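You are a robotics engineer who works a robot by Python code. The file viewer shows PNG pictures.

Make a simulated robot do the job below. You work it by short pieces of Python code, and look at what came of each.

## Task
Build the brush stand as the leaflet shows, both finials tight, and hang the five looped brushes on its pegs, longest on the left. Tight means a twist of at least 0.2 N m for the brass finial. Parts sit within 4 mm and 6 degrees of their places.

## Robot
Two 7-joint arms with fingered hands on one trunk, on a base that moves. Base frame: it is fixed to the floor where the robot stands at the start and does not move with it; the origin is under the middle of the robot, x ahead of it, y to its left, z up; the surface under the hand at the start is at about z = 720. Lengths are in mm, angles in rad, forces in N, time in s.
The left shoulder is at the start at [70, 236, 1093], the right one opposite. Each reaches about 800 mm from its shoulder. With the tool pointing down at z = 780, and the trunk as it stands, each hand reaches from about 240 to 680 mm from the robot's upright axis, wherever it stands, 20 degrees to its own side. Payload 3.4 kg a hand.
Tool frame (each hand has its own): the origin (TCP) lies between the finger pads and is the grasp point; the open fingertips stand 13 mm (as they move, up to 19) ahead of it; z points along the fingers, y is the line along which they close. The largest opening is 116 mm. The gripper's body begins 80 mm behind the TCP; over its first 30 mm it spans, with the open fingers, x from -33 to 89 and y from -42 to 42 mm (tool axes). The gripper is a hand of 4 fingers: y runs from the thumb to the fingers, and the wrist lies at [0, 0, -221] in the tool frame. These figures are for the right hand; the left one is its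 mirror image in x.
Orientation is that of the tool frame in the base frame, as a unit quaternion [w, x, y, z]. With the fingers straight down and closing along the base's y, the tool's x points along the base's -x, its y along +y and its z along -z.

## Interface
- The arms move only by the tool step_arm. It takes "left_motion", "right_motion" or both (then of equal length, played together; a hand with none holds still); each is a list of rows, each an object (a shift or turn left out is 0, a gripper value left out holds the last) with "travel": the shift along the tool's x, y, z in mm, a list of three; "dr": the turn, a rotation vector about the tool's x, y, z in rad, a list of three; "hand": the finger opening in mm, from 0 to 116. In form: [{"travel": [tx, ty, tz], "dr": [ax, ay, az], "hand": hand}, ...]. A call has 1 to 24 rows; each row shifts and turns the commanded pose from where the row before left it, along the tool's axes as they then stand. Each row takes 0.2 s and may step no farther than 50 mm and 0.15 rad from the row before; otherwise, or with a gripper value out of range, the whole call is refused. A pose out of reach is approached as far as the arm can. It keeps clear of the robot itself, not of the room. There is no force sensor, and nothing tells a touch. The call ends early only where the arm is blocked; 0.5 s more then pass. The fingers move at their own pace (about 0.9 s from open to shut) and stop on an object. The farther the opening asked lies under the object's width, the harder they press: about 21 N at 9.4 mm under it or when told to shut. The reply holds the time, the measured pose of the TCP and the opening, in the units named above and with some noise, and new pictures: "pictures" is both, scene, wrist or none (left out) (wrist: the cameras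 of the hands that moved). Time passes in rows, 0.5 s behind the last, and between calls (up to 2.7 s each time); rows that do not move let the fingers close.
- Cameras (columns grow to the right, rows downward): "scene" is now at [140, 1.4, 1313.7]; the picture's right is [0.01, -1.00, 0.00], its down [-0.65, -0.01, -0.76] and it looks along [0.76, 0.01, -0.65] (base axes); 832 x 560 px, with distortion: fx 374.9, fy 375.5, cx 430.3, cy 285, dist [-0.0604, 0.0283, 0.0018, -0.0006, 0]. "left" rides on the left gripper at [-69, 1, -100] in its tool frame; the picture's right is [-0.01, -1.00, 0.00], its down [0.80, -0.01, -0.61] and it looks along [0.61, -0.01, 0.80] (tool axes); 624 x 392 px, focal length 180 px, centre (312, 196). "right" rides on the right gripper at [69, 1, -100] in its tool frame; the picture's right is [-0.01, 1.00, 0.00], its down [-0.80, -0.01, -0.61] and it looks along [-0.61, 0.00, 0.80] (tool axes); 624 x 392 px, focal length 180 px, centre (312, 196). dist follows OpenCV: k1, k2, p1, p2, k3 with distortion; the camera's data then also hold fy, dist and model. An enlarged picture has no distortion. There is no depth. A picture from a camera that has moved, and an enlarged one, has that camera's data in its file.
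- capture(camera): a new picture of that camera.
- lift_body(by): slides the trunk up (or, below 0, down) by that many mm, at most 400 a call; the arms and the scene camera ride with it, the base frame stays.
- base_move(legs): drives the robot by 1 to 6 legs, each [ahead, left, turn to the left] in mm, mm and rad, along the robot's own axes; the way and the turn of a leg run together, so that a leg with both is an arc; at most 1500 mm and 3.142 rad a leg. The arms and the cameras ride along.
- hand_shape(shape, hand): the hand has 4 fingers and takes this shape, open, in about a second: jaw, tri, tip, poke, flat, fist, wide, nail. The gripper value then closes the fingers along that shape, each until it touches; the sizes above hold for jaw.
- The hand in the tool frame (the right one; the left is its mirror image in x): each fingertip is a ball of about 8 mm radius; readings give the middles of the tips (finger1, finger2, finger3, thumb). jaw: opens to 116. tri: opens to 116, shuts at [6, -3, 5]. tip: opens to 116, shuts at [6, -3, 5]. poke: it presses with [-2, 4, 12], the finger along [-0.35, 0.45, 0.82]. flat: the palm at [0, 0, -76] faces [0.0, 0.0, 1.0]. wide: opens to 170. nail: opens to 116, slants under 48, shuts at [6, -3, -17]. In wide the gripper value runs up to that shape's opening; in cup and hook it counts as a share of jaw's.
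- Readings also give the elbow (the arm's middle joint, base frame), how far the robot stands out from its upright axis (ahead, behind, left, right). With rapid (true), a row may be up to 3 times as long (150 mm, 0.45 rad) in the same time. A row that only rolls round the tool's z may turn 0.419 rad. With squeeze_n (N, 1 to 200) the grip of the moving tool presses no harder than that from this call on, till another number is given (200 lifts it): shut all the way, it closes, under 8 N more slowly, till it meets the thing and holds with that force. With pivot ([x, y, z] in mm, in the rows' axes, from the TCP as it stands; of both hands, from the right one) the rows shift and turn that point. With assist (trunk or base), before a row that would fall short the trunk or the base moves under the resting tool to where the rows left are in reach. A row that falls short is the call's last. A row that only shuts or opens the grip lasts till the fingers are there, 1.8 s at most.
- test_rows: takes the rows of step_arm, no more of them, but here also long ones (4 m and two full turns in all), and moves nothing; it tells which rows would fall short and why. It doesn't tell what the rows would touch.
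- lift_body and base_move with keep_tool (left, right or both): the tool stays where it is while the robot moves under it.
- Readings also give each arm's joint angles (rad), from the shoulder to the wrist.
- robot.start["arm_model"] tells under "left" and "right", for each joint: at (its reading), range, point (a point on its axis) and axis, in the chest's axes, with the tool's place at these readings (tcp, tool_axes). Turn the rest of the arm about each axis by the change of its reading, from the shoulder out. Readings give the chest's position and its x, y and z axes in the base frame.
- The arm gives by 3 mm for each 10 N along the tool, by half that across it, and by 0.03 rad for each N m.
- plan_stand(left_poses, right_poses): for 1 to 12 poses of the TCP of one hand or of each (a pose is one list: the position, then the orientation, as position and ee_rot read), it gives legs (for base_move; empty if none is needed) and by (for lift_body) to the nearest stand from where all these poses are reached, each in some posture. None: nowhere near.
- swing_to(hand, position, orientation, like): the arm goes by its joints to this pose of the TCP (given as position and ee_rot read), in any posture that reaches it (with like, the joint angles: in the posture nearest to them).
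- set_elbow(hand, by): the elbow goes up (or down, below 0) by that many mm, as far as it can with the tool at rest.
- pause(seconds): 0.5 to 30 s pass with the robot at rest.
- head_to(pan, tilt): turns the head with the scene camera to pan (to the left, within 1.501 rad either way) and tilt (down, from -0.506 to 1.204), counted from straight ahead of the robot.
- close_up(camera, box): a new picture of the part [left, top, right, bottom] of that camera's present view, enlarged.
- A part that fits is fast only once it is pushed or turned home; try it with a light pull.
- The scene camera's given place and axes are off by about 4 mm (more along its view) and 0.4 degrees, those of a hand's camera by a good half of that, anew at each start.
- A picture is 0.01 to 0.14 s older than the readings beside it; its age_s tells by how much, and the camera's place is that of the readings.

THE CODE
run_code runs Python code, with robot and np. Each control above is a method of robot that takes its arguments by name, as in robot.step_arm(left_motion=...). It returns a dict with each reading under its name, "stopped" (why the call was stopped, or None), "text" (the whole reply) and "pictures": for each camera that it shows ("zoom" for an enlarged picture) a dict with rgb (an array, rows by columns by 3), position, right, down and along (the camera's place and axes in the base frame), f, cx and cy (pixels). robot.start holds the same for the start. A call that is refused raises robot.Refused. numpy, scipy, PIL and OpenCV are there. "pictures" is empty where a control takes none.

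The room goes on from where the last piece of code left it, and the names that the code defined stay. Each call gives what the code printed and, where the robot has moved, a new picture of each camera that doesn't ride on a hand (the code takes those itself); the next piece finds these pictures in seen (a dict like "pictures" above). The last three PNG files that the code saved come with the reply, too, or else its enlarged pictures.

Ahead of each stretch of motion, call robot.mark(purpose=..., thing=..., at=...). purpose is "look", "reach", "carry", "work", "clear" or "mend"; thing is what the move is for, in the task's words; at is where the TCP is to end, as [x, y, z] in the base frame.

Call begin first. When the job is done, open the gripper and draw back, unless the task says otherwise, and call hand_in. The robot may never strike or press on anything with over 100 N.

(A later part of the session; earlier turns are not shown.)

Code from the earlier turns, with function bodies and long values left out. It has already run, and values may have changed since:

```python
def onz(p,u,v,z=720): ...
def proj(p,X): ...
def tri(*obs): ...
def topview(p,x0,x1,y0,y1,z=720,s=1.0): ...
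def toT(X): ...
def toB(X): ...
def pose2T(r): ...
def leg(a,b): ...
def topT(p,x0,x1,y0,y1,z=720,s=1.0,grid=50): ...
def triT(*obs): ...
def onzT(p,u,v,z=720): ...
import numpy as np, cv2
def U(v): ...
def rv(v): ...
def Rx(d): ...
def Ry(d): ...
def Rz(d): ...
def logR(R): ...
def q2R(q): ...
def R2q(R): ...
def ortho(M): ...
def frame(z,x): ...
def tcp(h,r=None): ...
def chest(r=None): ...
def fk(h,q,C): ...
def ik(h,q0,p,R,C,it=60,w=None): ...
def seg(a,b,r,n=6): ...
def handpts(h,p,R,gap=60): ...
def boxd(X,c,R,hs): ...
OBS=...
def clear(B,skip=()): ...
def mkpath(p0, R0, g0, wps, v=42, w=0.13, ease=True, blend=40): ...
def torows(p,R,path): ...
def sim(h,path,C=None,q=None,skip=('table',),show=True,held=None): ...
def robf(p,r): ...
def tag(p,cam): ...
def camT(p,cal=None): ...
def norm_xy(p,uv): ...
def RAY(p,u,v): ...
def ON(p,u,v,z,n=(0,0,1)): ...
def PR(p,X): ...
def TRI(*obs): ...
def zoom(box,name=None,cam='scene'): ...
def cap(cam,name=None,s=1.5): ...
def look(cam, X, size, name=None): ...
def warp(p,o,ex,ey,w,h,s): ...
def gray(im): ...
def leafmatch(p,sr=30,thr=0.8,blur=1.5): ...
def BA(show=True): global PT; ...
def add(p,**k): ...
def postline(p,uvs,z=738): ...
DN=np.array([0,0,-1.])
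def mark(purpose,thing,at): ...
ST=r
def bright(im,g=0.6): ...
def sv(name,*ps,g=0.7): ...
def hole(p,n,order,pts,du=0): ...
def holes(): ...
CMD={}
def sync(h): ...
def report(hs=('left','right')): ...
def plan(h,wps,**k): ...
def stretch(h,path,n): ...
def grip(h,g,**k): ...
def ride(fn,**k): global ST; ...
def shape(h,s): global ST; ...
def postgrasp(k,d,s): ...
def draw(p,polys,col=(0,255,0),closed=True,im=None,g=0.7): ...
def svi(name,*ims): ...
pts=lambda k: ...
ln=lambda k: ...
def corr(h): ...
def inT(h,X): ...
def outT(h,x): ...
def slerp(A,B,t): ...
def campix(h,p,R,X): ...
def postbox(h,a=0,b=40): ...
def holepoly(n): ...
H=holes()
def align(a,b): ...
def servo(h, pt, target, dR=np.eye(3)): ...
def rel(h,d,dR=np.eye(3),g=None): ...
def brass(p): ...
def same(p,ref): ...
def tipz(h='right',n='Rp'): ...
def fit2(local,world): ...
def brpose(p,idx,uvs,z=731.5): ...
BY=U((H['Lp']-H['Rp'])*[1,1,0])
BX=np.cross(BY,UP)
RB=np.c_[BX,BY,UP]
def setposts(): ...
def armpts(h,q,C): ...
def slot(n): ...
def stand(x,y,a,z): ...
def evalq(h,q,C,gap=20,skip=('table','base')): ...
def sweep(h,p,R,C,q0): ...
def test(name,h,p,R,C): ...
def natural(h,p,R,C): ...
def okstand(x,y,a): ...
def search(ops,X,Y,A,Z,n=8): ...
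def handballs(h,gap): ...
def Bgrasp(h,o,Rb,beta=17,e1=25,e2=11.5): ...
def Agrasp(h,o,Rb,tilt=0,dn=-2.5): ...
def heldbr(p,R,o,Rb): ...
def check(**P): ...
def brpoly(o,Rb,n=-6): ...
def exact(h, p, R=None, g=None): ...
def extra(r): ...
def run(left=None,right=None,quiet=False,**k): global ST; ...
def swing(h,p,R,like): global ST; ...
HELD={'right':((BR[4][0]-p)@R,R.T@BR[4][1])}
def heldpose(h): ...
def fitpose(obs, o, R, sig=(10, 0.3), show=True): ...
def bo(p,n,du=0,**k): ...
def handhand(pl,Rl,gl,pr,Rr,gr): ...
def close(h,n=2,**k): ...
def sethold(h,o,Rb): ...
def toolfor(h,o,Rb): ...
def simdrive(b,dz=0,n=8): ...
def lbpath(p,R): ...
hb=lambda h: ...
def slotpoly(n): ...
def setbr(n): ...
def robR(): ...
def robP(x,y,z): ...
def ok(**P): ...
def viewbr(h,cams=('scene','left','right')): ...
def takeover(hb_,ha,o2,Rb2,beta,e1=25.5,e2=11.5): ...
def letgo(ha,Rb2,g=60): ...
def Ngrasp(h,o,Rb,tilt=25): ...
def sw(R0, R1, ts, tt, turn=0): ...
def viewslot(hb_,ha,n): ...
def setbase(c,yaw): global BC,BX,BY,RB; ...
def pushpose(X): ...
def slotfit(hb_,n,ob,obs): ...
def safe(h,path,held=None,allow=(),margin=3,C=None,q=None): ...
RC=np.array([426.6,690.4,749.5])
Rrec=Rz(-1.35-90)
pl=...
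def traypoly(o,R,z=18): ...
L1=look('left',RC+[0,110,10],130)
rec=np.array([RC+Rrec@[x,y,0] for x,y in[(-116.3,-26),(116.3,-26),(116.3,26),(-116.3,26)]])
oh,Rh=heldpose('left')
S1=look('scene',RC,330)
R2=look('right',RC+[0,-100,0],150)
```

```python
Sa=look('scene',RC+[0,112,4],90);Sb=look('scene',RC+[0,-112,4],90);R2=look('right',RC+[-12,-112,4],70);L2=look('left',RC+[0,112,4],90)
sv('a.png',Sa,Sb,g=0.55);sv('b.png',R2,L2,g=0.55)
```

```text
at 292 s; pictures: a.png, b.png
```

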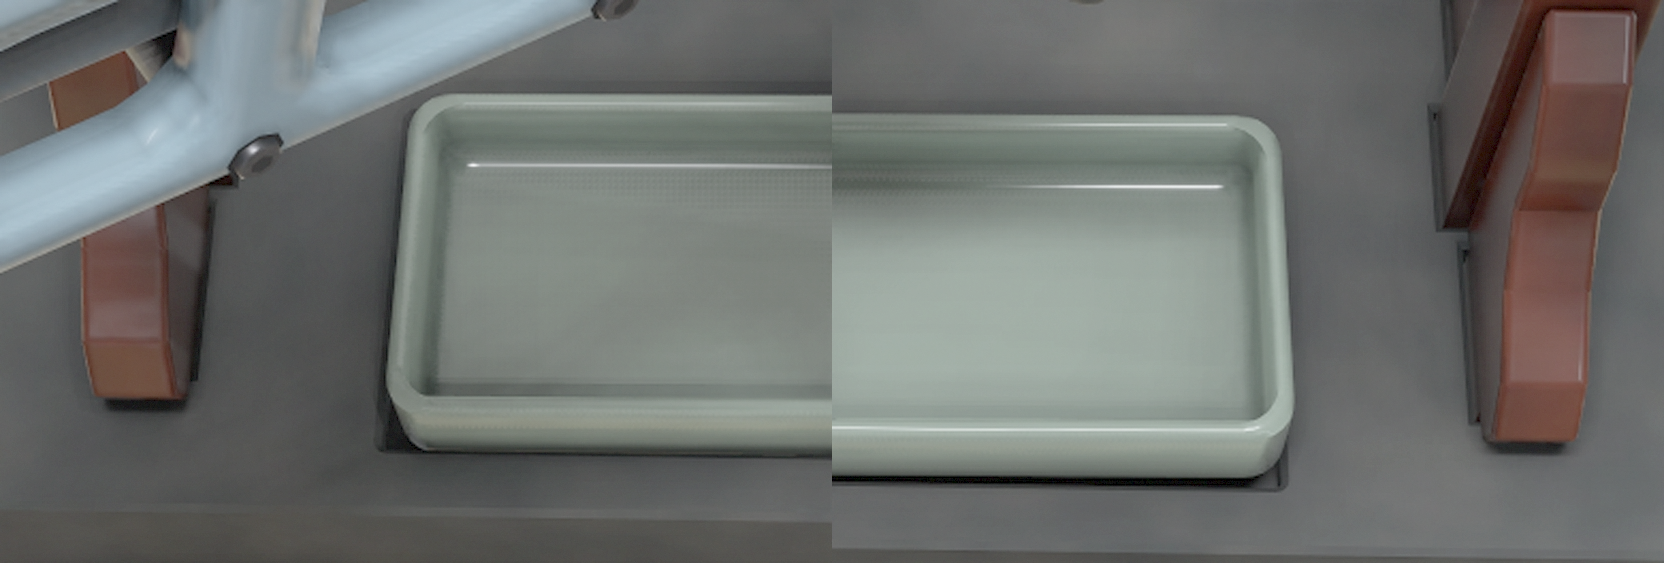

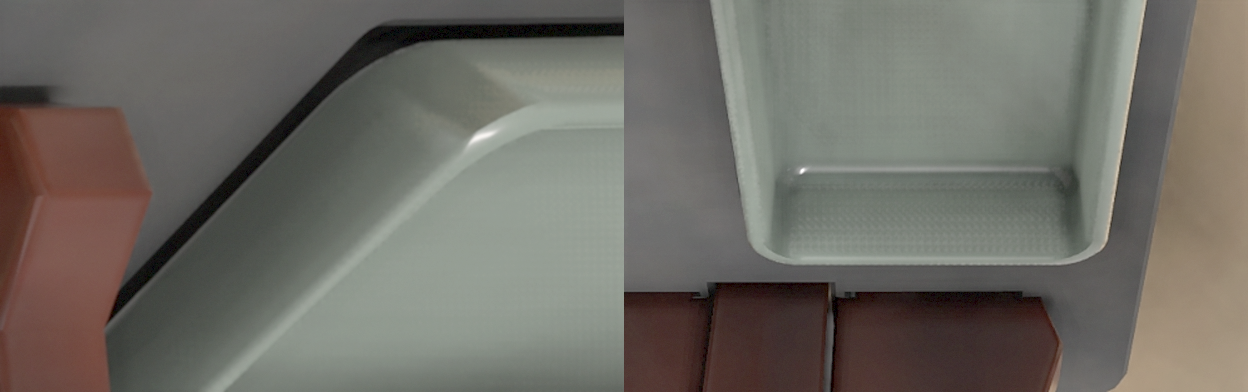

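```python
run(left=[rel('left',[0,1.3,0.5]),rel('left',[0,1.3,-1])])
Sa=look('scene',RC+[0,112,4],90);Sb=look('scene',RC+[0,-112,4],90);R2=look('right',RC+[-12,-112,4],70);L2=cap('left')
sv('a.png',Sa,Sb,g=0.55);sv('b.png',R2,L2,g=0.55)
```

```text
left at [425.6 687.8 763.1] off cmd [ 1.3 -2.9  1.1] mrad [ 4.2 -0.2  1.6] gap 40.4 q [0.77, 0.04, -1.32, 0.96, 0.79, -1.27, 0.92] elbow [ 239.4  905.9 1093.3]
at 296 s; pictures: scene, a.png, b.png
```

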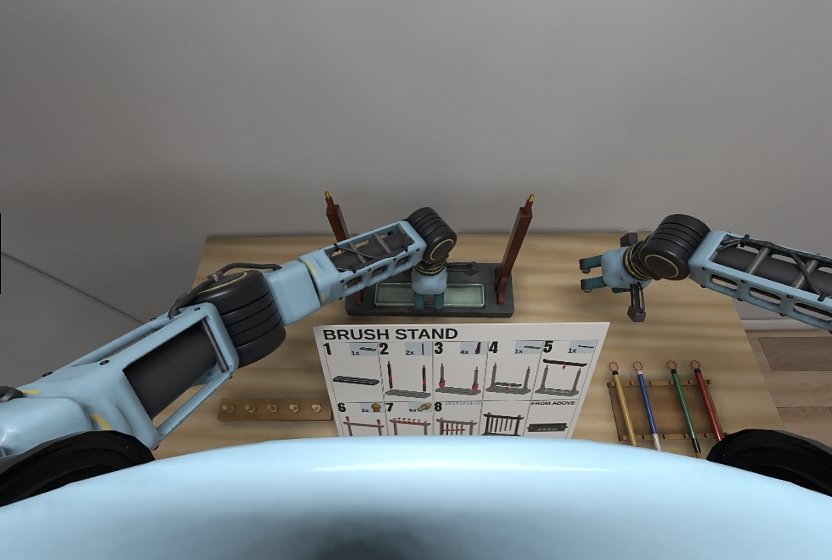

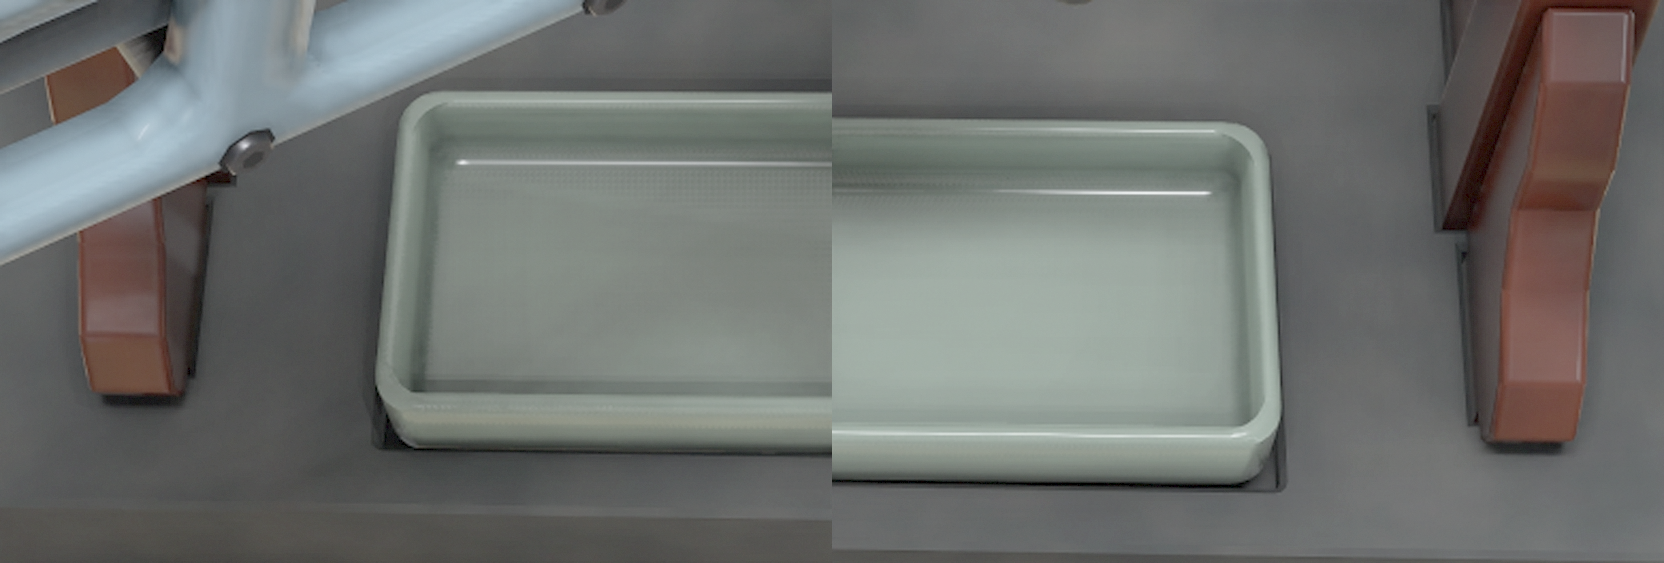

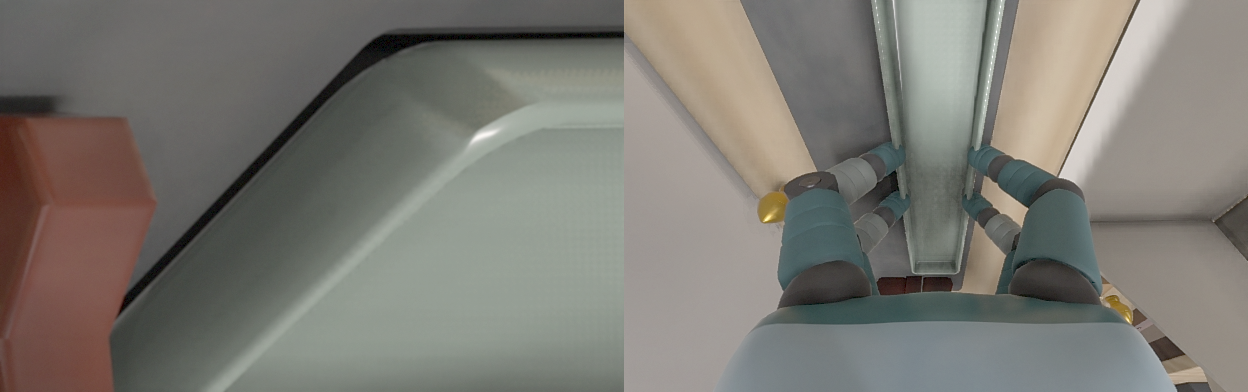

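```python
p0,R0=CMD['left']
mark('clear','tray',p0+[-20,0,75])
pl=[(p0+[0,0,1.5],R0,62),(p0+[0,0,3],R0,66)];pl+=mkpath(*pl[-1],[(p0+[0,0,30],R0,66),(p0+[-25,10,75],R0,60)])
safe('left',pl,allow=('hand-base',));run(left=pl)
Sa=look('scene',RC+[0,112,4],90);Sb=look('scene',RC+[0,-112,4],90);R2=look('right',RC+[-12,-112,4],70);L2=look('left',RC+[0,112,4],90)
sv('a.png',Sa,Sb,g=0.55);sv('b.png',R2,L2,g=0.55)
```

```text
left 6 rows; ik err 0.2 q [0.78, 0.23, -1.29, 1.4, 0.81, -1.49, 1.07] q2max 0.23 elbow [ 242.1  958.9 1101.9] {'hand-table': (30, 0), 'hand-base': (1, 0), 'arm-leaf': (30, 0)}
left at [399.6 699.9 836.2] off cmd [ 0.3 -0.8 -0.8] mrad [ 4.2 -0.2  1.6] gap 60.6 q [0.8, 0.23, -1.32, 1.41, 0.82, -1.49, 1.09] elbow [ 244.   961.3 1100.4]
at 298 s; pictures: scene, a.png, b.png
```

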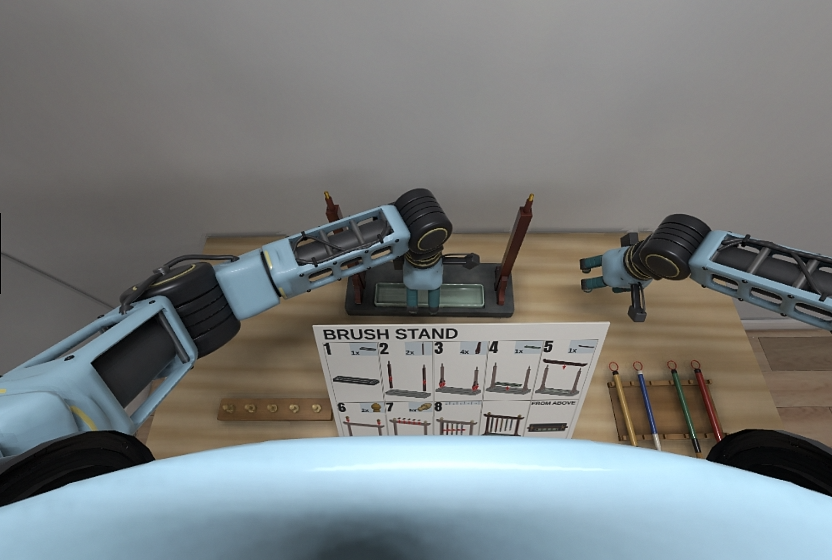

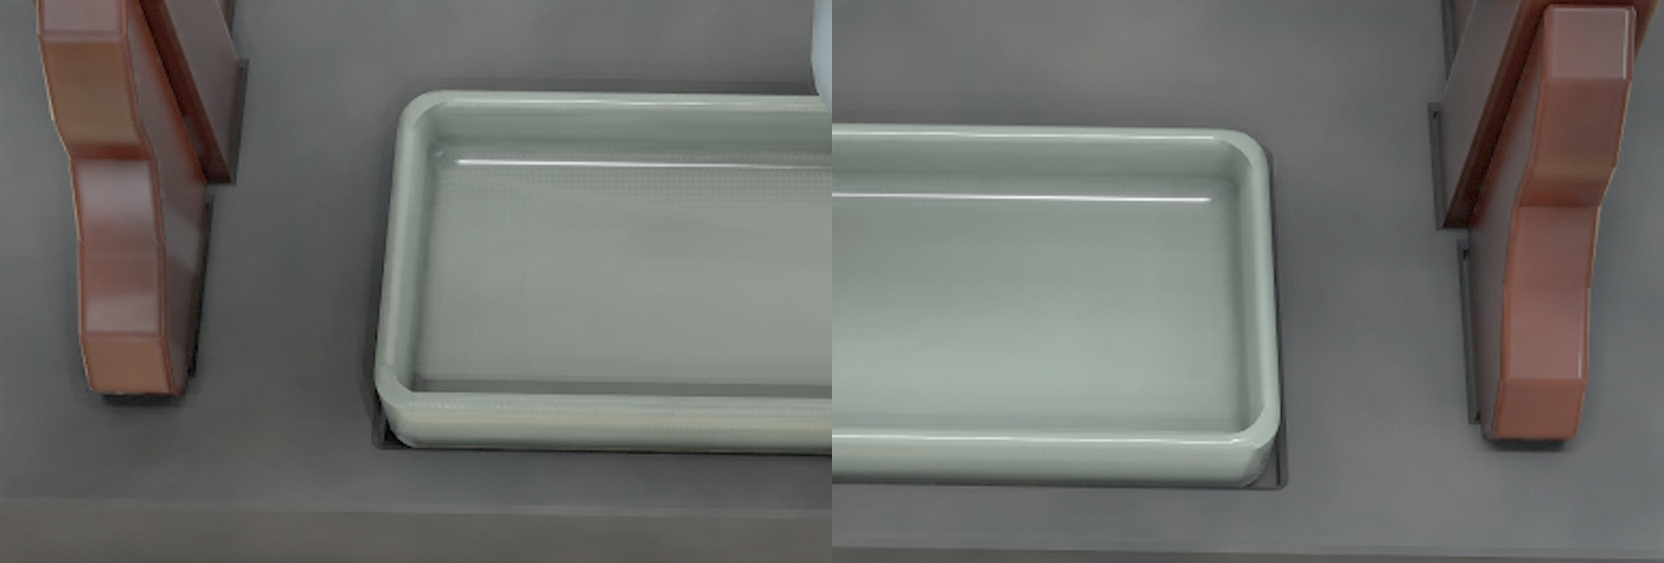

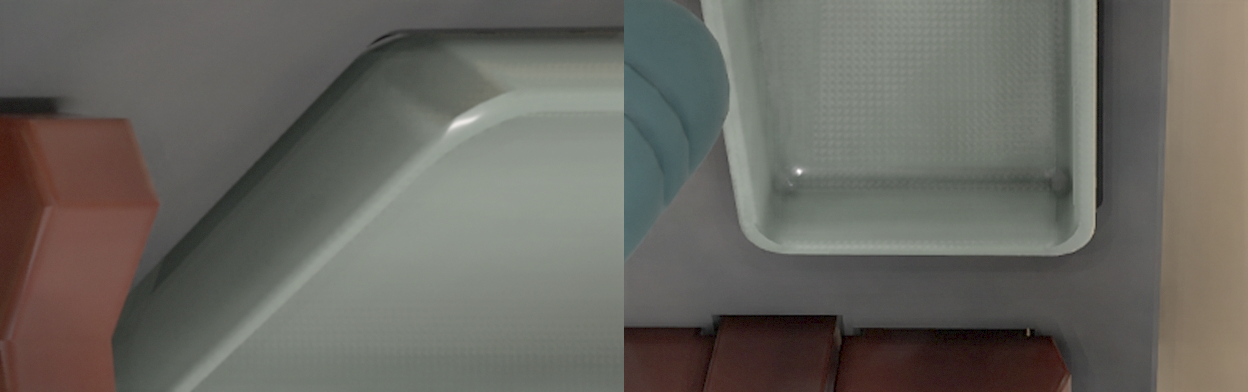

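```python
print(TRI((Sa,400,91),(L2,118,254)),TRI((Sa,373,405),(L2,471,254)))
print('rec',ON(Sa,372,448,749.5),ON(L2,479,207,749.5),TRI((Sa,372,448),(L2,479,207)))
print('right',TRI((Sb,1281-832,446),(R2,482,97)),ON(Sb,1288-832,489,749.5),ON(R2,392,29,749.5))
L3=cap('left');L4=look('left',RC+[-10,-80,4],90);sv('a.png',L3,L4,g=0.55)
S1=look('scene',RC,330);sv('b.png',S1,g=0.55)
```

```text
(array([453.1, 805.6, 761.4]), array([0.7, 0.7])) (array([403.3, 806.2, 762.2]), array([0., 0.]))
rec [402.3 808.  749.5] [402.3 809.1 749.5] (array([402.1, 808. , 750.4]), array([0.2, 0.2]))
right (array([399.5, 576.9, 760. ]), array([1.1, 1.1])) [396.3 574.8 749.5] [398.3 574.  749.5]
at 298 s; pictures: a.png, b.png
```

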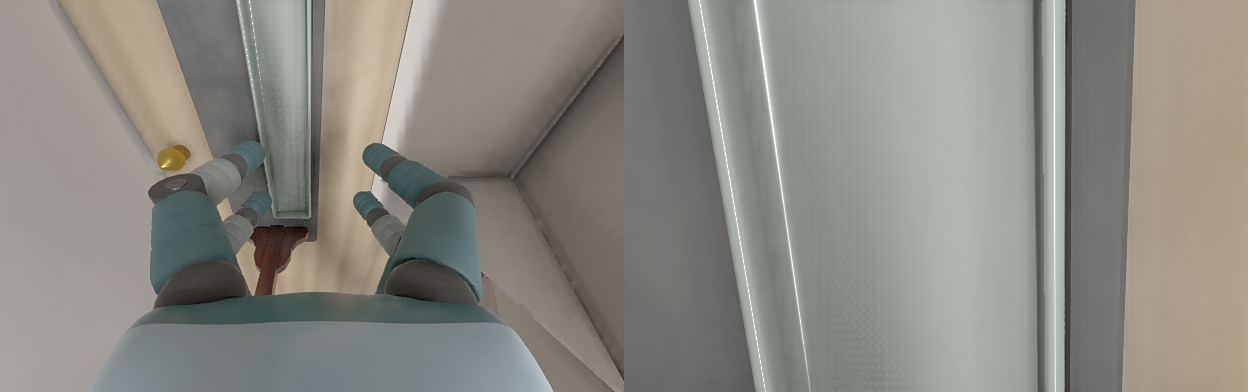

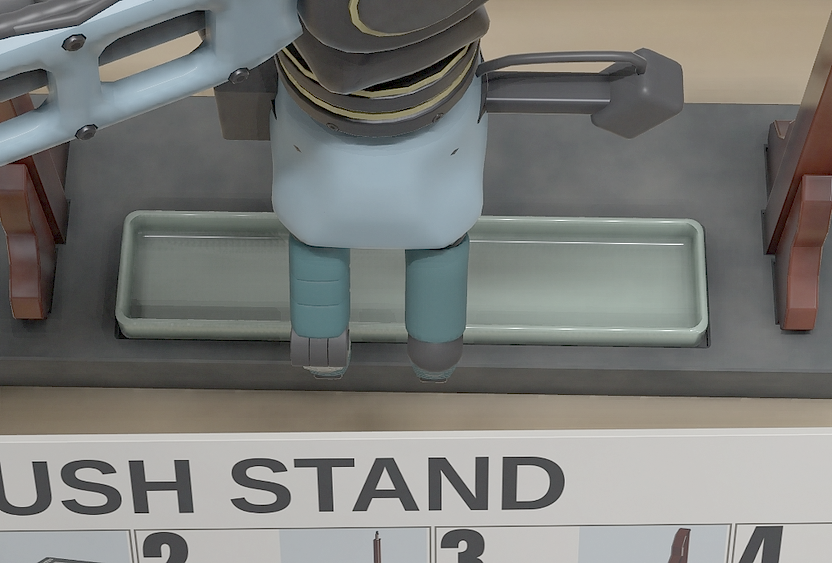

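```python
OBS['trayin']=(RC+[0,0,4],RB,[25,115,9]);HELD.pop('left',None)
RLc=np.array([36,1005,728.5]);RLy=4.9
Rpick=frame(DN,Rz(RLy)@[0,1,0]);Rplace=frame(BX,BY)
PM=(H['Rp']+H['Lp'])/2;ppl=np.r_[PM[:2],1026.5]-BX*7.5
p0,R0=CMD['left']
pa=plan('left',[(np.array([368,790,850.]),R0,55),(np.array([360,960,850.]),R0,50),(np.array([290,1005,840.]),Rpick,50)])
q1=safe('left',pa)
for X in(-140,-180,-220):
  for Y in(690,740):
    print('---',X,Y)
    C=stand(X,Y,0,1287);d=np.array([X+26,Y-689.8,0]);s=(pa[-1][0]+d,pa[-1][1],50)
    pb=mkpath(*s,[(RLc+[0,0,70],Rpick,45),(RLc+[0,0,7],Rpick,45)])
    try:
        q=safe('left',pb,allow=('hand-table','hand-rail'),C=C,q=q1)
        pc=mkpath(*pb[-1],[(RLc+[0,0,60],Rpick,0),(np.array([130,900,1000.]),slerp(Rpick,Rplace,0.5),0),(np.array([300,720,1090.]),Rplace,0),(ppl+[0,0,55],Rplace,0),(ppl,Rplace,0)])
        q=safe('left',pc,allow=('hand-table','hand-rail','hand-leaf'),C=C,q=q)
    except AssertionError as e: print(e)
```

```text
left 10 rows; ik err 0.0 q [0.49, 1.34, -1.21, 2.08, 1.0, -1.1, 0.92] q2max 1.34 elbow [  96.3 1184.1 1214.1] {'hand-postL': (14, 3), 'hand-brLf': (32, 3), 'arm-tipL': (29, 3)}
--- -140 690
left 7 rows; ik err 0.2 q [0.19, 1.3, -1.43, 2.02, 0.47, -0.79, 1.27] q2max 1.47 elbow [ -50.3 1182.  1189.6] {'hand-table': (2, 6), 'hand-fin1': (15, 6), 'hand-rail': (2, 6)}
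left 20 rows; ik err 71.8 q [1.24, 0.18, -2.05, 1.52, -0.38, -1.51, 2.1] q2max 1.55 elbow [ 181.5  949.1 1187. ] {'hand-leaf': (4, 19), 'hand-table': (24, 0), 'hand-fin1': (32, 0), 'hand-rail': (7, 0), 'arm-leaf': (17, 19)}
('too close', {}, np.float64(71.77517756726681))
--- -140 740
left 7 rows; ik err 0.2 q [0.19, 1.18, -1.43, 2.05, 0.41, -0.93, 1.35] q2max 1.36 elbow [ -44.2 1217.9 1159.8] {'hand-table': (2, 6), 'hand-fin1': (15, 6), 'hand-rail': (2, 6)}
left 20 rows; ik err 56.8 q [1.59, -0.33, -2.57, 1.36, 0.28, -1.52, 2.53] q2max 1.35 elbow [ 180.6  872.5 1269.5] {'hand-leaf': (4, 19), 'hand-table': (24, 0), 'hand-fin1': (32, 0), 'hand-rail': (7, 0), 'arm-leaf': (20, 19)}
('too close', {}, np.float64(56.75805941815164))
--- -180 690
left 6 rows; ik err 0.3 q [0.25, 1.25, -1.38, 1.96, 0.61, -0.82, 1.14] q2max 1.41 elbow [ -79.7 1177.1 1180.4] {'hand-table': (2, 5), 'hand-fin1': (15, 5), 'hand-rail': (2, 5)}
left 20 rows; ik err 64.1 q [1.52, -0.07, -2.43, 1.37, 0.01, -1.44, 2.43] q2max 1.51 elbow [ 156.5  888.2 1251.6] {'hand-leaf': (4, 19), 'hand-table': (24, 0), 'hand-fin1': (32, 0), 'hand-rail': (7, 0), 'arm-leaf': (19, 19)}
('too close', {}, np.float64(64.09906295882477))
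--- -180 740
left 6 rows; ik err 0.0 q [0.26, 1.14, -1.39, 1.99, 0.54, -0.95, 1.24] q2max 1.33 elbow [ -71.6 1212.2 1152.9] {'hand-table': (2, 5), 'hand-fin1': (15, 5), 'hand-rail': (2, 5)}
left 20 rows; ik err 46.1 q [1.54, -0.31, -2.57, 1.19, 0.24, -1.39, 2.49] q2max 1.31 elbow [ 141.   876.6 1256.2] {'hand-leaf': (4, 19), 'hand-table': (24, 0), 'hand-fin1': (32, 0), 'hand-rail': (7, 0), 'arm-leaf': (20, 19)}
('too close', {}, np.float64(46.132532254089966))
--- -220 690
left 5 rows; ik err 0.0 q [0.32, 1.19, -1.34, 1.87, 0.73, -0.87, 1.03] q2max 1.35 elbow [-107.1 1170.1 1169.5] {'hand-table': (2, 4), 'hand-fin1': (15, 4), 'hand-rail': (2, 4)}
left 20 rows; ik err 43.3 q [1.46, -0.08, -2.41, 1.17, -0.02, -1.29, 2.41] q2max 1.45 elbow [ 113.8  884.5 1237.9] {'hand-leaf': (4, 19), 'hand-table': (24, 0), 'hand-fin1': (32, 0), 'hand-rail': (7, 0), 'arm-leaf': (19, 19)}
('too close', {}, np.float64(43.25687638378534))
--- -220 740
left 5 rows; ik err 0.0 q [0.33, 1.08, -1.35, 1.9, 0.65, -0.98, 1.14] q2max 1.31 elbow [ -97.6 1204.4 1144.8] {'hand-table': (2, 4), 'hand-fin1': (15, 4), 'hand-rail': (2, 4)}
left 20 rows; ik err 27.3 q [1.32, -0.17, -2.23, 0.97, -0.11, -1.24, 2.26] q2max 1.25 elbow [ 100.   908.2 1205.1] {'hand-leaf': (4, 19), 'hand-table': (24, 0), 'hand-fin1': (32, 0), 'hand-rail': (7, 0), 'arm-leaf': (18, 19)}
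('too close', {}, np.float64(27.294160261334792))
at 298 s; pictures: none, as the robot has not moved
```

```python
def pathq(h,path,q,C):
    Q=[];err=0
    for p,R,g in path:
        q,ep,er=ik(h,q,p,R,C);err=max(err,ep,er*200);Q.append(q)
    return np.array(Q),err
print(robot.start['arm_model']['left'])
print(ST['trunk travel left (down, up)'],ST['stands out'],chest())
res=[]
for X in(-200,-260,-320):
  for Y in(600,690):
   for Z in(1093,1150,1210):
    if not okstand(X,Y,0): continue
    C=stand(X,Y,0,Z)
    q,ep,er=ik('left',np.array([0.3,0.9,-1.0,1.8,0.8,-0.9,1.1]),RLc+[0,0,7],Rpick,C,120)
    pc=mkpath(RLc+[0,0,7],Rpick,0,[(RLc+[0,0,60],Rpick,0),(np.array([100,880,950.]),slerp(Rpick,Rplace,0.65),0),(np.array([250,740,1085.]),Rplace,0),(ppl+[0,0,55],Rplace,0),(ppl,Rplace,0)])
    Q,err=pathq('left',pc,q,C)
    print(X,Y,Z,'err',round(ep,1),round(err,1),'q0',np.round(q,1).tolist(),'end',np.round(Q[-1],1).tolist(),'q6',round(abs(Q[:,5]).max(),2),'q2',round(Q[:,1].max(),2),'q4',round(Q[:,3].max(),2),round(Q[:,3].min(),2))
```

```text
{'at': [1.2535, 0.81158, -0.89623, 1.62682, 1.35612, -2.01167, 2.26317], 'range': [[-1.15192, 2.96706], [-0.40143, 2.56563], [-2.56563, 2.56563], [0.03491, 2.51327], [-2.86234, 2.86234], [-2.00713, 2.00713], [-3.00197, 3.00197]], 'point': [[66.5, 169.1, 0.3], [66.5, 236.0, 0.3], [120.3, 295.5, -17.1], [266.6, 418.9, -45.8], [353.9, 382.7, -9.4], [497.1, 263.6, 79.3], [497.4, 263.6, 24.3]], 'axis': [[0.0, -1.0, -0.0001], [0.309, -0.0001, 0.9511], [-0.6547, -0.7254, 0.2126], [0.1896, -0.4298, -0.8828], [-0.6939, 0.5775, -0.4302], [-0.6384, -0.7697, -0.0036], [-0.0052, -0.0003, 1.0]], 'slides': [False, False, False, False, False, False, False], 'tcp': [498.3, 263.6, -142.1], 'tool_axes': [[-1.0, 0.0, -0.0052], [0.0, 1.0, 0.0003], [0.0052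, 0.0003, -1.0]]}
[-794.0, 146.0] [493.0, 263.0, 340.0, 550.0] (array([ -23.6,  688.6, 1286.9]), array([[ 1.,  0.,  0.],
       [-0.,  1., -0.],
       [-0.,  0.,  1.]]))
-200 600 1093 err 0.1 131.6 q0 [0.2, 2.0, -1.0, 2.4, 1.3, -0.7, 0.7] end [-1.2, 2.6, 0.8, 1.9, 2.9, 1.2, -0.8] q6 1.6 q2 2.57 q4 2.51 1.93
-200 600 1150 err 0.0 280.9 q0 [0.1, 1.8, -1.0, 2.2, 1.1, -0.7, 0.8] end [2.6, 2.6, -2.6, 2.5, 1.1, -0.6, -0.2] q6 0.82 q2 2.57 q4 2.51 2.28
-200 600 1210 err 0.1 60.7 q0 [0.1, 1.6, -1.1, 2.1, 1.0, -0.7, 0.8] end [1.7, 0.4, -2.3, 1.7, -0.2, -1.3, 2.3] q6 1.88 q2 2.13 q4 2.51 1.7
-200 690 1093 err 2.3 119.4 q0 [0.2, 1.8, -0.9, 2.5, 1.1, -1.0, 1.1] end [-1.2, 2.6, 1.0, 2.0, 0.1, -1.1, 2.0] q6 1.81 q2 2.57 q4 2.51 2.0
-200 690 1150 err 0.0 117.5 q0 [0.2, 1.6, -1.0, 2.4, 0.9, -1.0, 1.1] end [2.1, -0.2, -2.6, 1.6, 0.4, -1.3, 2.6] q6 2.01 q2 1.74 q4 2.51 1.61
-200 690 1210 err 0.2 71.0 q0 [0.1, 1.4, -1.1, 2.2, 0.8, -1.0, 1.1] end [1.3, 0.2, -1.8, 1.5, -0.3, -1.3, 1.9] q6 2.01 q2 1.62 q4 2.51 1.49
-260 600 1093 err 0.3 94.9 q0 [0.3, 1.8, -0.9, 2.2, 1.4, -1.0, 0.6] end [-1.2, 2.6, 0.9, 1.8, 0.0, -1.0, 2.1] q6 1.48 q2 2.57 q4 2.51 1.78
-260 600 1150 err 0.1 84.5 q0 [0.2, 1.6, -1.0, 2.1, 1.2, -0.9, 0.7] end [1.9, 0.2, -2.4, 1.5, 0.0, -1.1, 2.4] q6 1.55 q2 2.3 q4 2.51 1.53
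-260 600 1210 err 0.0 44.6 q0 [0.2, 1.5, -1.0, 1.9, 1.1, -0.9, 0.7] end [1.6, 0.3, -2.2, 1.4, -0.2, -1.2, 2.3] q6 1.62 q2 1.85 q4 2.51 1.42
-260 690 1093 err 0.0 89.5 q0 [0.4, 1.6, -0.9, 2.3, 1.2, -1.2, 0.9] end [0.7, -0.1, -0.6, 1.4, -0.7, -0.8, 0.9] q6 2.01 q2 1.69 q4 2.51 1.39
-260 690 1150 err 0.1 83.1 q0 [0.3, 1.4, -1.0, 2.2, 1.0, -1.1, 0.9] end [1.9, -0.2, -2.6, 1.3, 0.4, -1.1, 2.5] q6 1.54 q2 1.62 q4 2.51 1.32
-260 690 1210 err 0.0 47.4 q0 [0.3, 1.3, -1.0, 2.0, 0.9, -1.1, 0.9] end [1.6, -0.0, -2.3, 1.2, 0.1, -1.2, 2.3] q6 1.79 q2 1.5 q4 2.51 1.19
-320 600 1093 err 0.0 73.7 q0 [0.4, 1.5, -0.9, 2.0, 1.4, -1.2, 0.6] end [-1.2, 2.6, 0.9, 1.6, 0.0, -0.8, 2.1] q6 1.32 q2 2.57 q4 2.51 1.63
-320 600 1150 err 0.0 38.8 q0 [0.4, 1.4, -0.9, 1.9, 1.3, -1.1, 0.6] end [1.7, 0.2, -2.2, 1.2, -0.0, -0.9, 2.2] q6 1.38 q2 1.82 q4 2.51 1.18
-320 600 1210 err 0.2 7.8 q0 [0.4, 1.3, -1.0, 1.7, 1.2, -1.0, 0.5] end [1.0, 0.2, -1.2, 1.0, -0.7, -0.7, 1.7] q6 1.2 q2 1.68 q4 2.51 1.04
-320 690 1093 err 0.2 48.9 q0 [0.5, 1.3, -0.9, 2.1, 1.2, -1.4, 0.8] end [1.5, 0.1, -1.8, 1.0, -0.1, -0.9, 1.8] q6 1.6 q2 1.47 q4 2.51 1.01
-320 690 1150 err 0.0 39.3 q0 [0.4, 1.3, -1.0, 2.0, 1.1, -1.3, 0.8] end [1.7, -0.2, -2.4, 0.9, 0.3, -0.9, 2.3] q6 1.47 q2 1.42 q4 2.51 0.91
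-320 690 1210 err 0.0 9.1 q0 [0.4, 1.1, -1.0, 1.9, 1.0, -1.2, 0.8] end [1.1, -0.1, -1.2, 0.7, -0.8, -0.7, 1.8] q6 1.41 q2 1.34 q4 2.51 0.72
at 298 s; pictures: none, as the robot has not moved
```

```python
def railpath(p0,R0,pe,Re):
    w=[(p0+[0,0,45],R0,0)]
    for t,P in[(0.15,[95,1000,880]),(0.45,[215,930,1030]),(0.8,[340,770,1090])]: w.append((np.array(P,float),slerp(R0,Re,t),0))
    return mkpath(p0,R0,0,w+[(pe,Re,0)])
railB=np.array([[x,0,7.5,15] for x in np.linspace(-190,190,20)])
for X in(-200,-240,-280):
  for Z in(1287,1220):
    Y=689.8;print('---',X,Y,Z)
    C=stand(X,Y,0,Z);d=np.array([X+26,0,Z-1287]);s=(pa[-1][0]+d,pa[-1][1],50)
    pb=mkpath(*s,[(RLc+[0,0,70],Rpick,45),(RLc+[0,0,7],Rpick,45)])
    try:
        Q,err=pathq('left',pb,q1,C);q=Q[-1];print(err,Q[:,1].max())
        pc=railpath(*pb[-1][:2],ppl+[0,0,55],Rplace)+[(ppl+[0,0,25],Rplace,0),(ppl,Rplace,0)]
        q=safe('left',pc,held=railB,allow=('hand-table','hand-rail','hand-leaf','held-rail','held-table','held-tip','held-post'),C=C,q=q)
    except AssertionError as e: print(e)
```

```text
--- -200 689.8 1287
0.014488827899747925 1.379175773985752
left 21 rows; ik err 9.8 q [0.91, 0.19, -1.54, 1.27, -0.72, -1.16, 1.86] q2max 1.56 elbow [  83.8  948.4 1120.3] {'hand-leaf': (4, 20), 'hand-table': (24, 0), 'hand-rail': (7, 0), 'arm-leaf': (16, 20), 'held-table': (15, 0), 'held-postR': (-1, 20), 'held-tipR': (-20, 20), 'held-postL': (-1, 20), 'held-tipL': (-20, 20), 'held-rail': (-2, 0)}
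('too close', {}, np.float64(9.814806579266357))
--- -200 689.8 1220
0.009752778196201725 1.5029898037464753
left 21 rows; ik err 25.8 q [1.71, -0.04, -2.4, 1.47, 0.11, -1.38, 2.39] q2max 1.7 elbow [ 139.3  896.3 1238.3] {'hand-leaf': (4, 20), 'hand-table': (24, 0), 'hand-rail': (7, 0), 'arm-leaf': (19, 20), 'held-table': (15, 0), 'held-postR': (-1, 20), 'held-tipR': (-20, 20), 'held-postL': (-1, 20), 'held-tipL': (-20, 20), 'held-rail': (-2, 0)}
('too close', {}, np.float64(25.814337304129133))
--- -240 689.8 1287
0.22097226641199152 1.3262370029769577
left 21 rows; ik err 0.0 q [0.86, 0.09, -1.36, 1.06, -0.84, -0.97, 1.85] q2max 1.46 elbow [  39.1  921.5 1112.9] {'hand-leaf': (4, 20), 'hand-table': (24, 0), 'hand-rail': (7, 0), 'arm-leaf': (16, 20), 'held-table': (15, 0), 'held-postR': (-1, 20), 'held-tipR': (-20, 20), 'held-postL': (-1, 20), 'held-tipL': (-20, 20), 'held-rail': (-2, 0)}
--- -240 689.8 1220
0.25732692074900065 1.4133976698968964
left 21 rows; ik err 0.0 q [0.96, 0.17, -1.36, 1.28, -0.65, -1.05, 1.67] q2max 1.59 elbow [  55.5  945.1 1069.3] {'hand-leaf': (4, 20), 'hand-table': (24, 0), 'hand-rail': (7, 0), 'arm-leaf': (16, 20), 'held-table': (15, 0), 'held-postR': (-1, 20), 'held-tipR': (-20, 20), 'held-postL': (-1, 20), 'held-tipL': (-20, 20), 'held-rail': (-2, 0)}
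--- -280 689.8 1287
0.015115589263520132 1.2779525812542283
left 21 rows; ik err 0.1 q [0.93, -0.05, -1.34, 0.75, -0.9, -0.84, 1.97] q2max 1.35 elbow [   8.9  885.2 1130.8] {'hand-leaf': (4, 20), 'hand-table': (24, 0), 'hand-rail': (7, 0), 'arm-leaf': (17, 20), 'held-table': (15, 0), 'held-postR': (-1, 20), 'held-tipR': (-20, 20), 'held-postL': (-1, 20), 'held-tipL': (-20, 20), 'held-rail': (-2, 0)}
--- -280 689.8 1220
0.19294572097745902 1.3449530810557437
left 21 rows; ik err 0.1 q [1.01, 0.07, -1.33, 1.04, -0.67, -0.92, 1.73] q2max 1.45 elbow [  23.2  918.2 1080.6] {'hand-leaf': (4, 20), 'hand-table': (24, 0), 'hand-rail': (7, 0), 'arm-leaf': (16, 20), 'held-table': (15, 0), 'held-postR': (-1, 20), 'held-tipR': (-20, 20), 'held-postL': (-1, 20), 'held-tipL': (-20, 20), 'held-rail': (-2, 0)}
at 298 s; pictures: none, as the robot has not moved
```

```python
F1=look('left',[570,728,740],110);F2=look('scene',[570,728,740],110);F3=look('right',[570,728,740],160)
sv('a.png',F1,F2);sv('b.png',F3,cap('left'))
print(camT(F1)[0],camT(F2)[0],camT(F3)[0])
```

```text
[397.6 634.6 934.6] [  91.4  687.8 1478.1] [320.5 363.  923.6]
at 298 s; pictures: a.png, b.png
```

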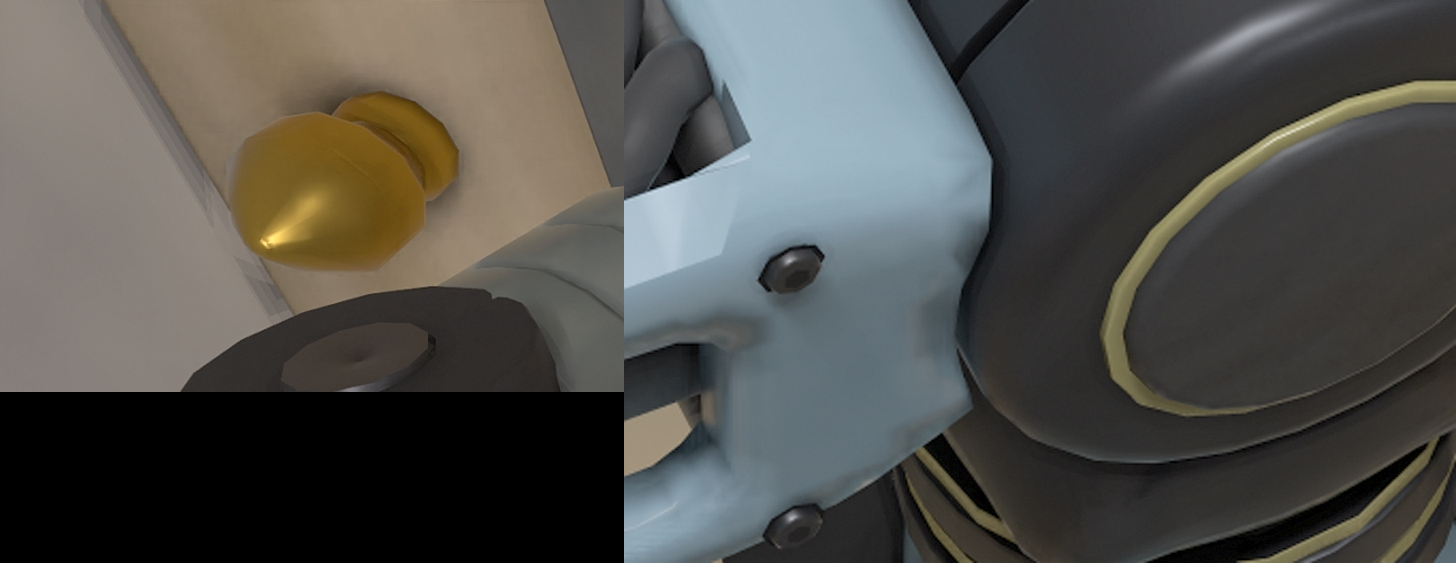

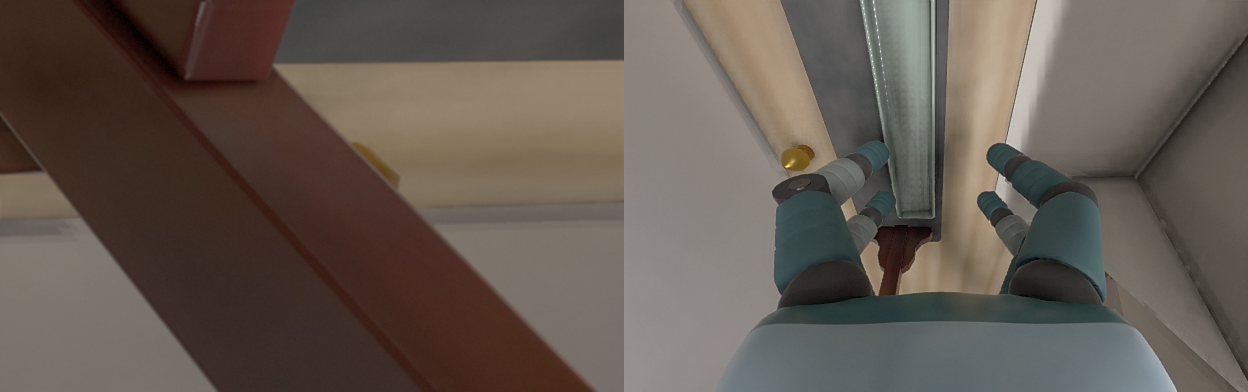

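```python
print('table edge',ON(F1,103,0,719.5),ON(F1,295,315,719.5),ON(F3,500,207,719.5))
print('foot',ON(F1,396,148,722),'tip',[ON(F1,268,243,z) for z in(755,760,765)])
W1=zoom([690,270,830,365]);W2=zoom([90,280,230,375]);sv('a.png',W1,W2,g=0.6)
```

```text
table edge [605.8 699.2 719.5] [605.6 763.9 719.5] [605.6 828.9 719.5]
foot [565.2 726.6 722. ] tip [array([568.5, 728.6, 755. ]), array([563.7, 726. , 760. ]), array([559. , 723.4, 765. ])]
at 298 s; pictures: a.png
```

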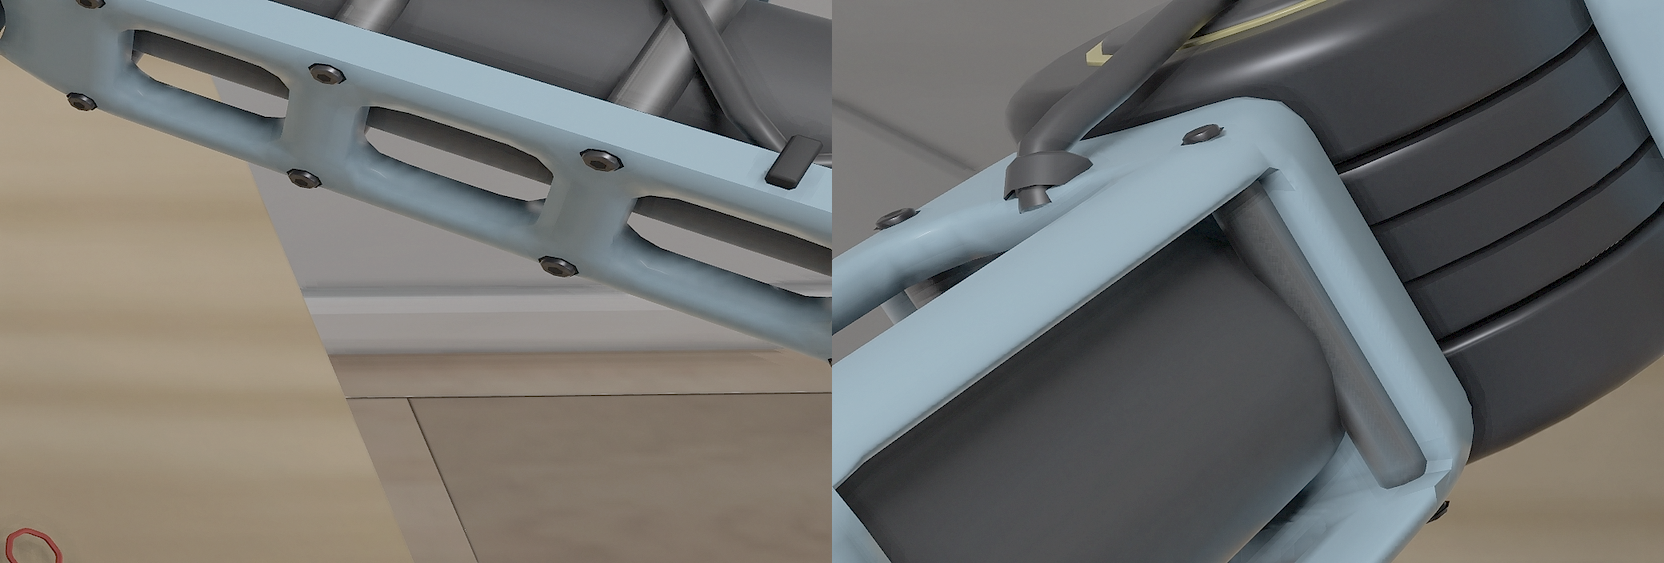

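```python
print('skirt foot',ON(W1,400,353,0),ON(W1,650,352,0))
for z in(60,80,100): print(z,'skirt top front',ON(W1,400,311,z),'top back',ON(W1,400,295,z))
print('table right edge',ON(W1,330,355,719.5))
# shadow band on wall seen from two cameras
print(RAY(F1,85,0),RAY(F3,500,222))
for X in(606,615,625,635): print(X,ON(F1,85,0,X,(1,0,0)),ON(F3,500,222,X,(1,0,0)))
```

```text
skirt foot [ 600.5 -700.9    0. ] [ 599.7 -883.3    0. ]
60 skirt top front [ 611.  -657.2   60. ] top back [ 623.1 -662.1   60. ]
80 skirt top front [ 603.7 -638.2   80. ] top back [ 615.6 -643.    80. ]
100 skirt top front [ 596.4 -619.2  100. ] top back [ 608.1 -624.   100. ]
table right edge [352.1   1.6 719.5]
(array([397.6, 634.6, 934.6]), array([ 0.7,  0.2, -0.7])) (array([320.5, 363. , 923.6]), array([ 0.5,  0.8, -0.3]))
606 [606.  698.3 722.5] [606.  825.3 724.5]
615 [615.  701.  713.3] [615.  839.8 718.2]
625 [625.  704.1 703.1] [625.  856.  711.3]
635 [635.  707.1 692.9] [635.  872.2 704.3]
at 298 s; pictures: none, as the robot has not moved
```

```python
F1=look('left',[565,726.6,740],62)
def finpolys(o,prof,R=np.eye(3),n=36):
    a=np.linspace(0,2*np.pi,n,endpoint=False)
    return [o+np.c_[r*np.cos(a),r*np.sin(a),np.full(n,z)]@R.T for z,r in prof]
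FP=[(0,11),(4,11),(14,11),(21,13),(28,10),(39,0.5)]
svi('a.png',draw(F1,finpolys(np.array([565,726.6,719.5]),FP)),bright(F1['rgb']))
print(F1['f'],F1['rgb'].shape)
Sx=look('scene',[150,600,790],130);sv('b.png',Sx)
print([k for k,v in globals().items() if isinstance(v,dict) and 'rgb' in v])
```

```text
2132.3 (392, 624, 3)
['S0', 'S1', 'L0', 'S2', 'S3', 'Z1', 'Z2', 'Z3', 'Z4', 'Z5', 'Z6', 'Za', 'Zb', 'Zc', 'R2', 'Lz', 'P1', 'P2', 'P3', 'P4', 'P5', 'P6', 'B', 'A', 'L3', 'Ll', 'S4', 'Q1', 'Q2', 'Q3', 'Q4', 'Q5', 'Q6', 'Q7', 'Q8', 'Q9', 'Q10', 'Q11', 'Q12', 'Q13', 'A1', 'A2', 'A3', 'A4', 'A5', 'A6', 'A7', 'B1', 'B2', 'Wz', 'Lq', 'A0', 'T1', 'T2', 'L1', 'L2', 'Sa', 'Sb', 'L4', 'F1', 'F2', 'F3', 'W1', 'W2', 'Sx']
at 298 s; pictures: a.png, b.png
```

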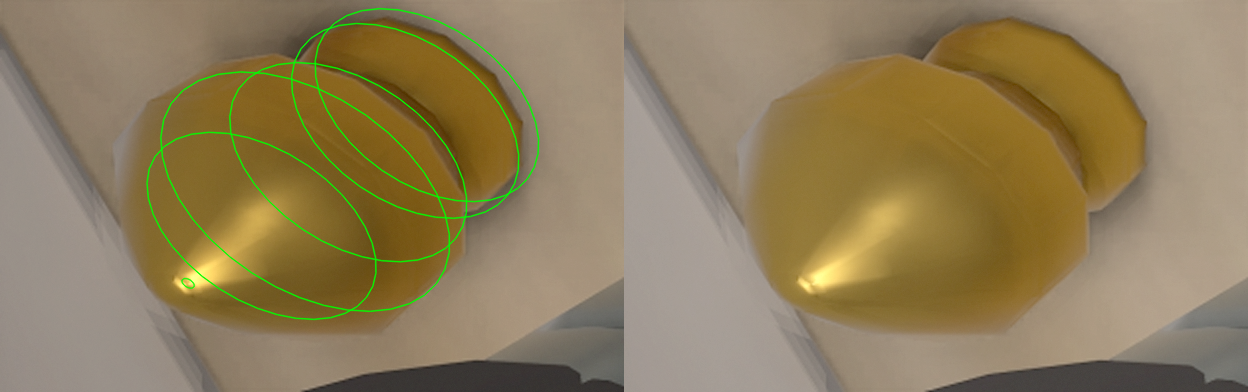

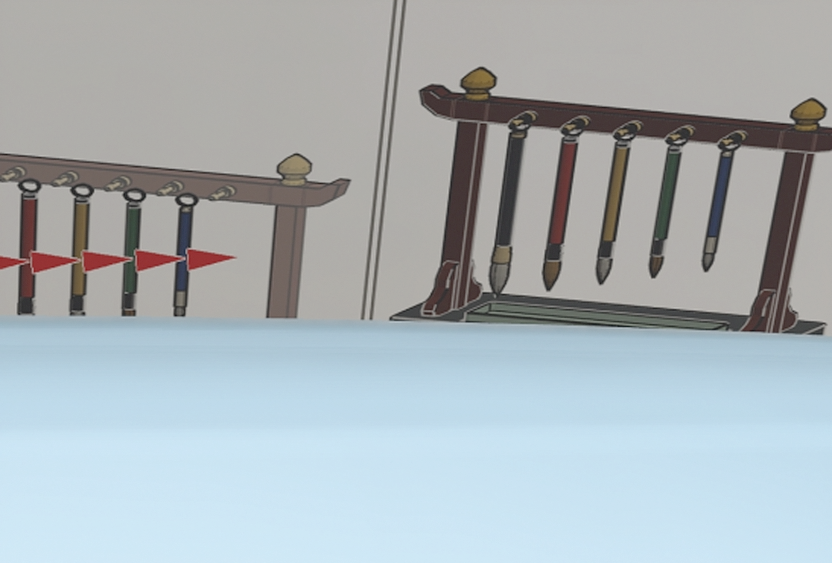

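```python
OBS['wall']=([710,600,1000],np.eye(3),[100,2000,1000])
FIN2=np.array([565.3,726.8,719.5]);OBS['fin2']=(FIN2+[0,0,20],np.eye(3),[15,15,20])
def fingrasp(c,tilt,az,roll=0):
    d=Rz(az)@[1,0,0];z=np.sin(np.radians(tilt))*d+np.cos(np.radians(tilt))*DN
    R=frame(z,Rz(roll)@-d);return c-R@[4,-2,5],R
qr=np.array(ST['right_joint angles'])
for X,Y in[(-26,690),(0,690),(0,760),(0,820)]:
  for Z in(1140,1200,1240):
    out=[]
    for tilt in(10,15,20,25):
        p,R=fingrasp(FIN2+[0,0,20],tilt,20);C=stand(X,Y,0,Z)
        q,ep,er=ik('right',qr,p,R,C,150)
        d=clear(armpts('right',q,C));k=min(d,key=d.get);dh=clear(handpts('right',p,R,50))
        out.append((tilt,round(ep,1),round(q[3],2),k,round(d[k]),round(dh['wall'])))
    print(X,Y,Z,[o for o in out if o[1]<1])
```

```text
-26 690 1140 [(15, np.float64(0.1), np.float64(0.62), 'leaf', -18, 5), (20, np.float64(0.1), np.float64(0.83), 'leaf', -28, 5), (25, np.float64(0.0), np.float64(0.98), 'leaf', -36, 6)]
-26 690 1200 [(20, np.float64(0.0), np.float64(0.47), 'leaf', 20, 5), (25, np.float64(0.0), np.float64(0.71), 'leaf', 8, 6)]
-26 690 1240 [(25, np.float64(0.5), np.float64(0.2), 'leaf', 34, 6)]
0 690 1140 [(10, np.float64(0.0), np.float64(0.69), 'leaf', -7, 1), (15, np.float64(0.1), np.float64(0.89), 'leaf', -14, 5), (20, np.float64(0.0), np.float64(1.03), 'leaf', -20, 5), (25, np.float64(0.1), np.float64(1.15), 'leaf', -26, 6)]
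0 690 1200 [(15, np.float64(0.1), np.float64(0.6), 'leaf', 17, 5), (20, np.float64(0.2), np.float64(0.8), 'leaf', 8, 5), (25, np.float64(0.0), np.float64(0.93), 'leaf', 0, 6)]
0 690 1240 [(20, np.float64(0.2), np.float64(0.51), 'leaf', 38, 5), (25, np.float64(0.0), np.float64(0.71), 'leaf', 28, 6)]
0 760 1140 [(10, np.float64(0.2), np.float64(1.01), 'leaf', -9, 1), (15, np.float64(0.0), np.float64(1.14), 'leaf', -16, 5), (20, np.float64(0.0), np.float64(1.26), 'leaf', -24, 5), (25, np.float64(0.2), np.float64(1.35), 'leaf', -32, 6)]
0 760 1200 [(10, np.float64(0.1), np.float64(0.77), 'leaf', 19, 1), (15, np.float64(0.2), np.float64(0.94), 'leaf', 12, 5), (20, np.float64(0.1), np.float64(1.07), 'leaf', 6, 5), (25, np.float64(0.0), np.float64(1.17), 'leaf', -1, 6)]
0 760 1240 [(10, np.float64(0.1), np.float64(0.48), 'wall', 28, 1), (15, np.float64(0.1), np.float64(0.73), 'leaf', 37, 5), (20, np.float64(0.0), np.float64(0.89), 'leaf', 31, 5), (25, np.float64(0.1), np.float64(1.0), 'leaf', 26, 6)]
0 820 1140 [(10, np.float64(0.0), np.float64(1.16), 'leaf', -13, 1), (15, np.float64(0.1), np.float64(1.28), 'leaf', -20, 5), (20, np.float64(0.0), np.float64(1.38), 'leaf', -28, 5), (25, np.float64(0.0), np.float64(1.46), 'leaf', -35, 6)]
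0 820 1200 [(10, np.float64(0.1), np.float64(0.96), 'leaf', 18, 1), (15, np.float64(0.0), np.float64(1.09), 'leaf', 13, 5), (20, np.float64(0.1), np.float64(1.2), 'leaf', 8, 5), (25, np.float64(0.1), np.float64(1.29), 'leaf', 4, 6)]
0 820 1240 [(10, np.float64(0.0), np.float64(0.76), 'wall', 27, 1), (15, np.float64(0.1), np.float64(0.92), 'leaf', 38, 5), (20, np.float64(0.0), np.float64(1.04), 'leaf', 34, 5), (25, np.float64(0.0), np.float64(1.13), 'leaf', 31, 6)]
at 298 s; pictures: none, as the robot has not moved
```

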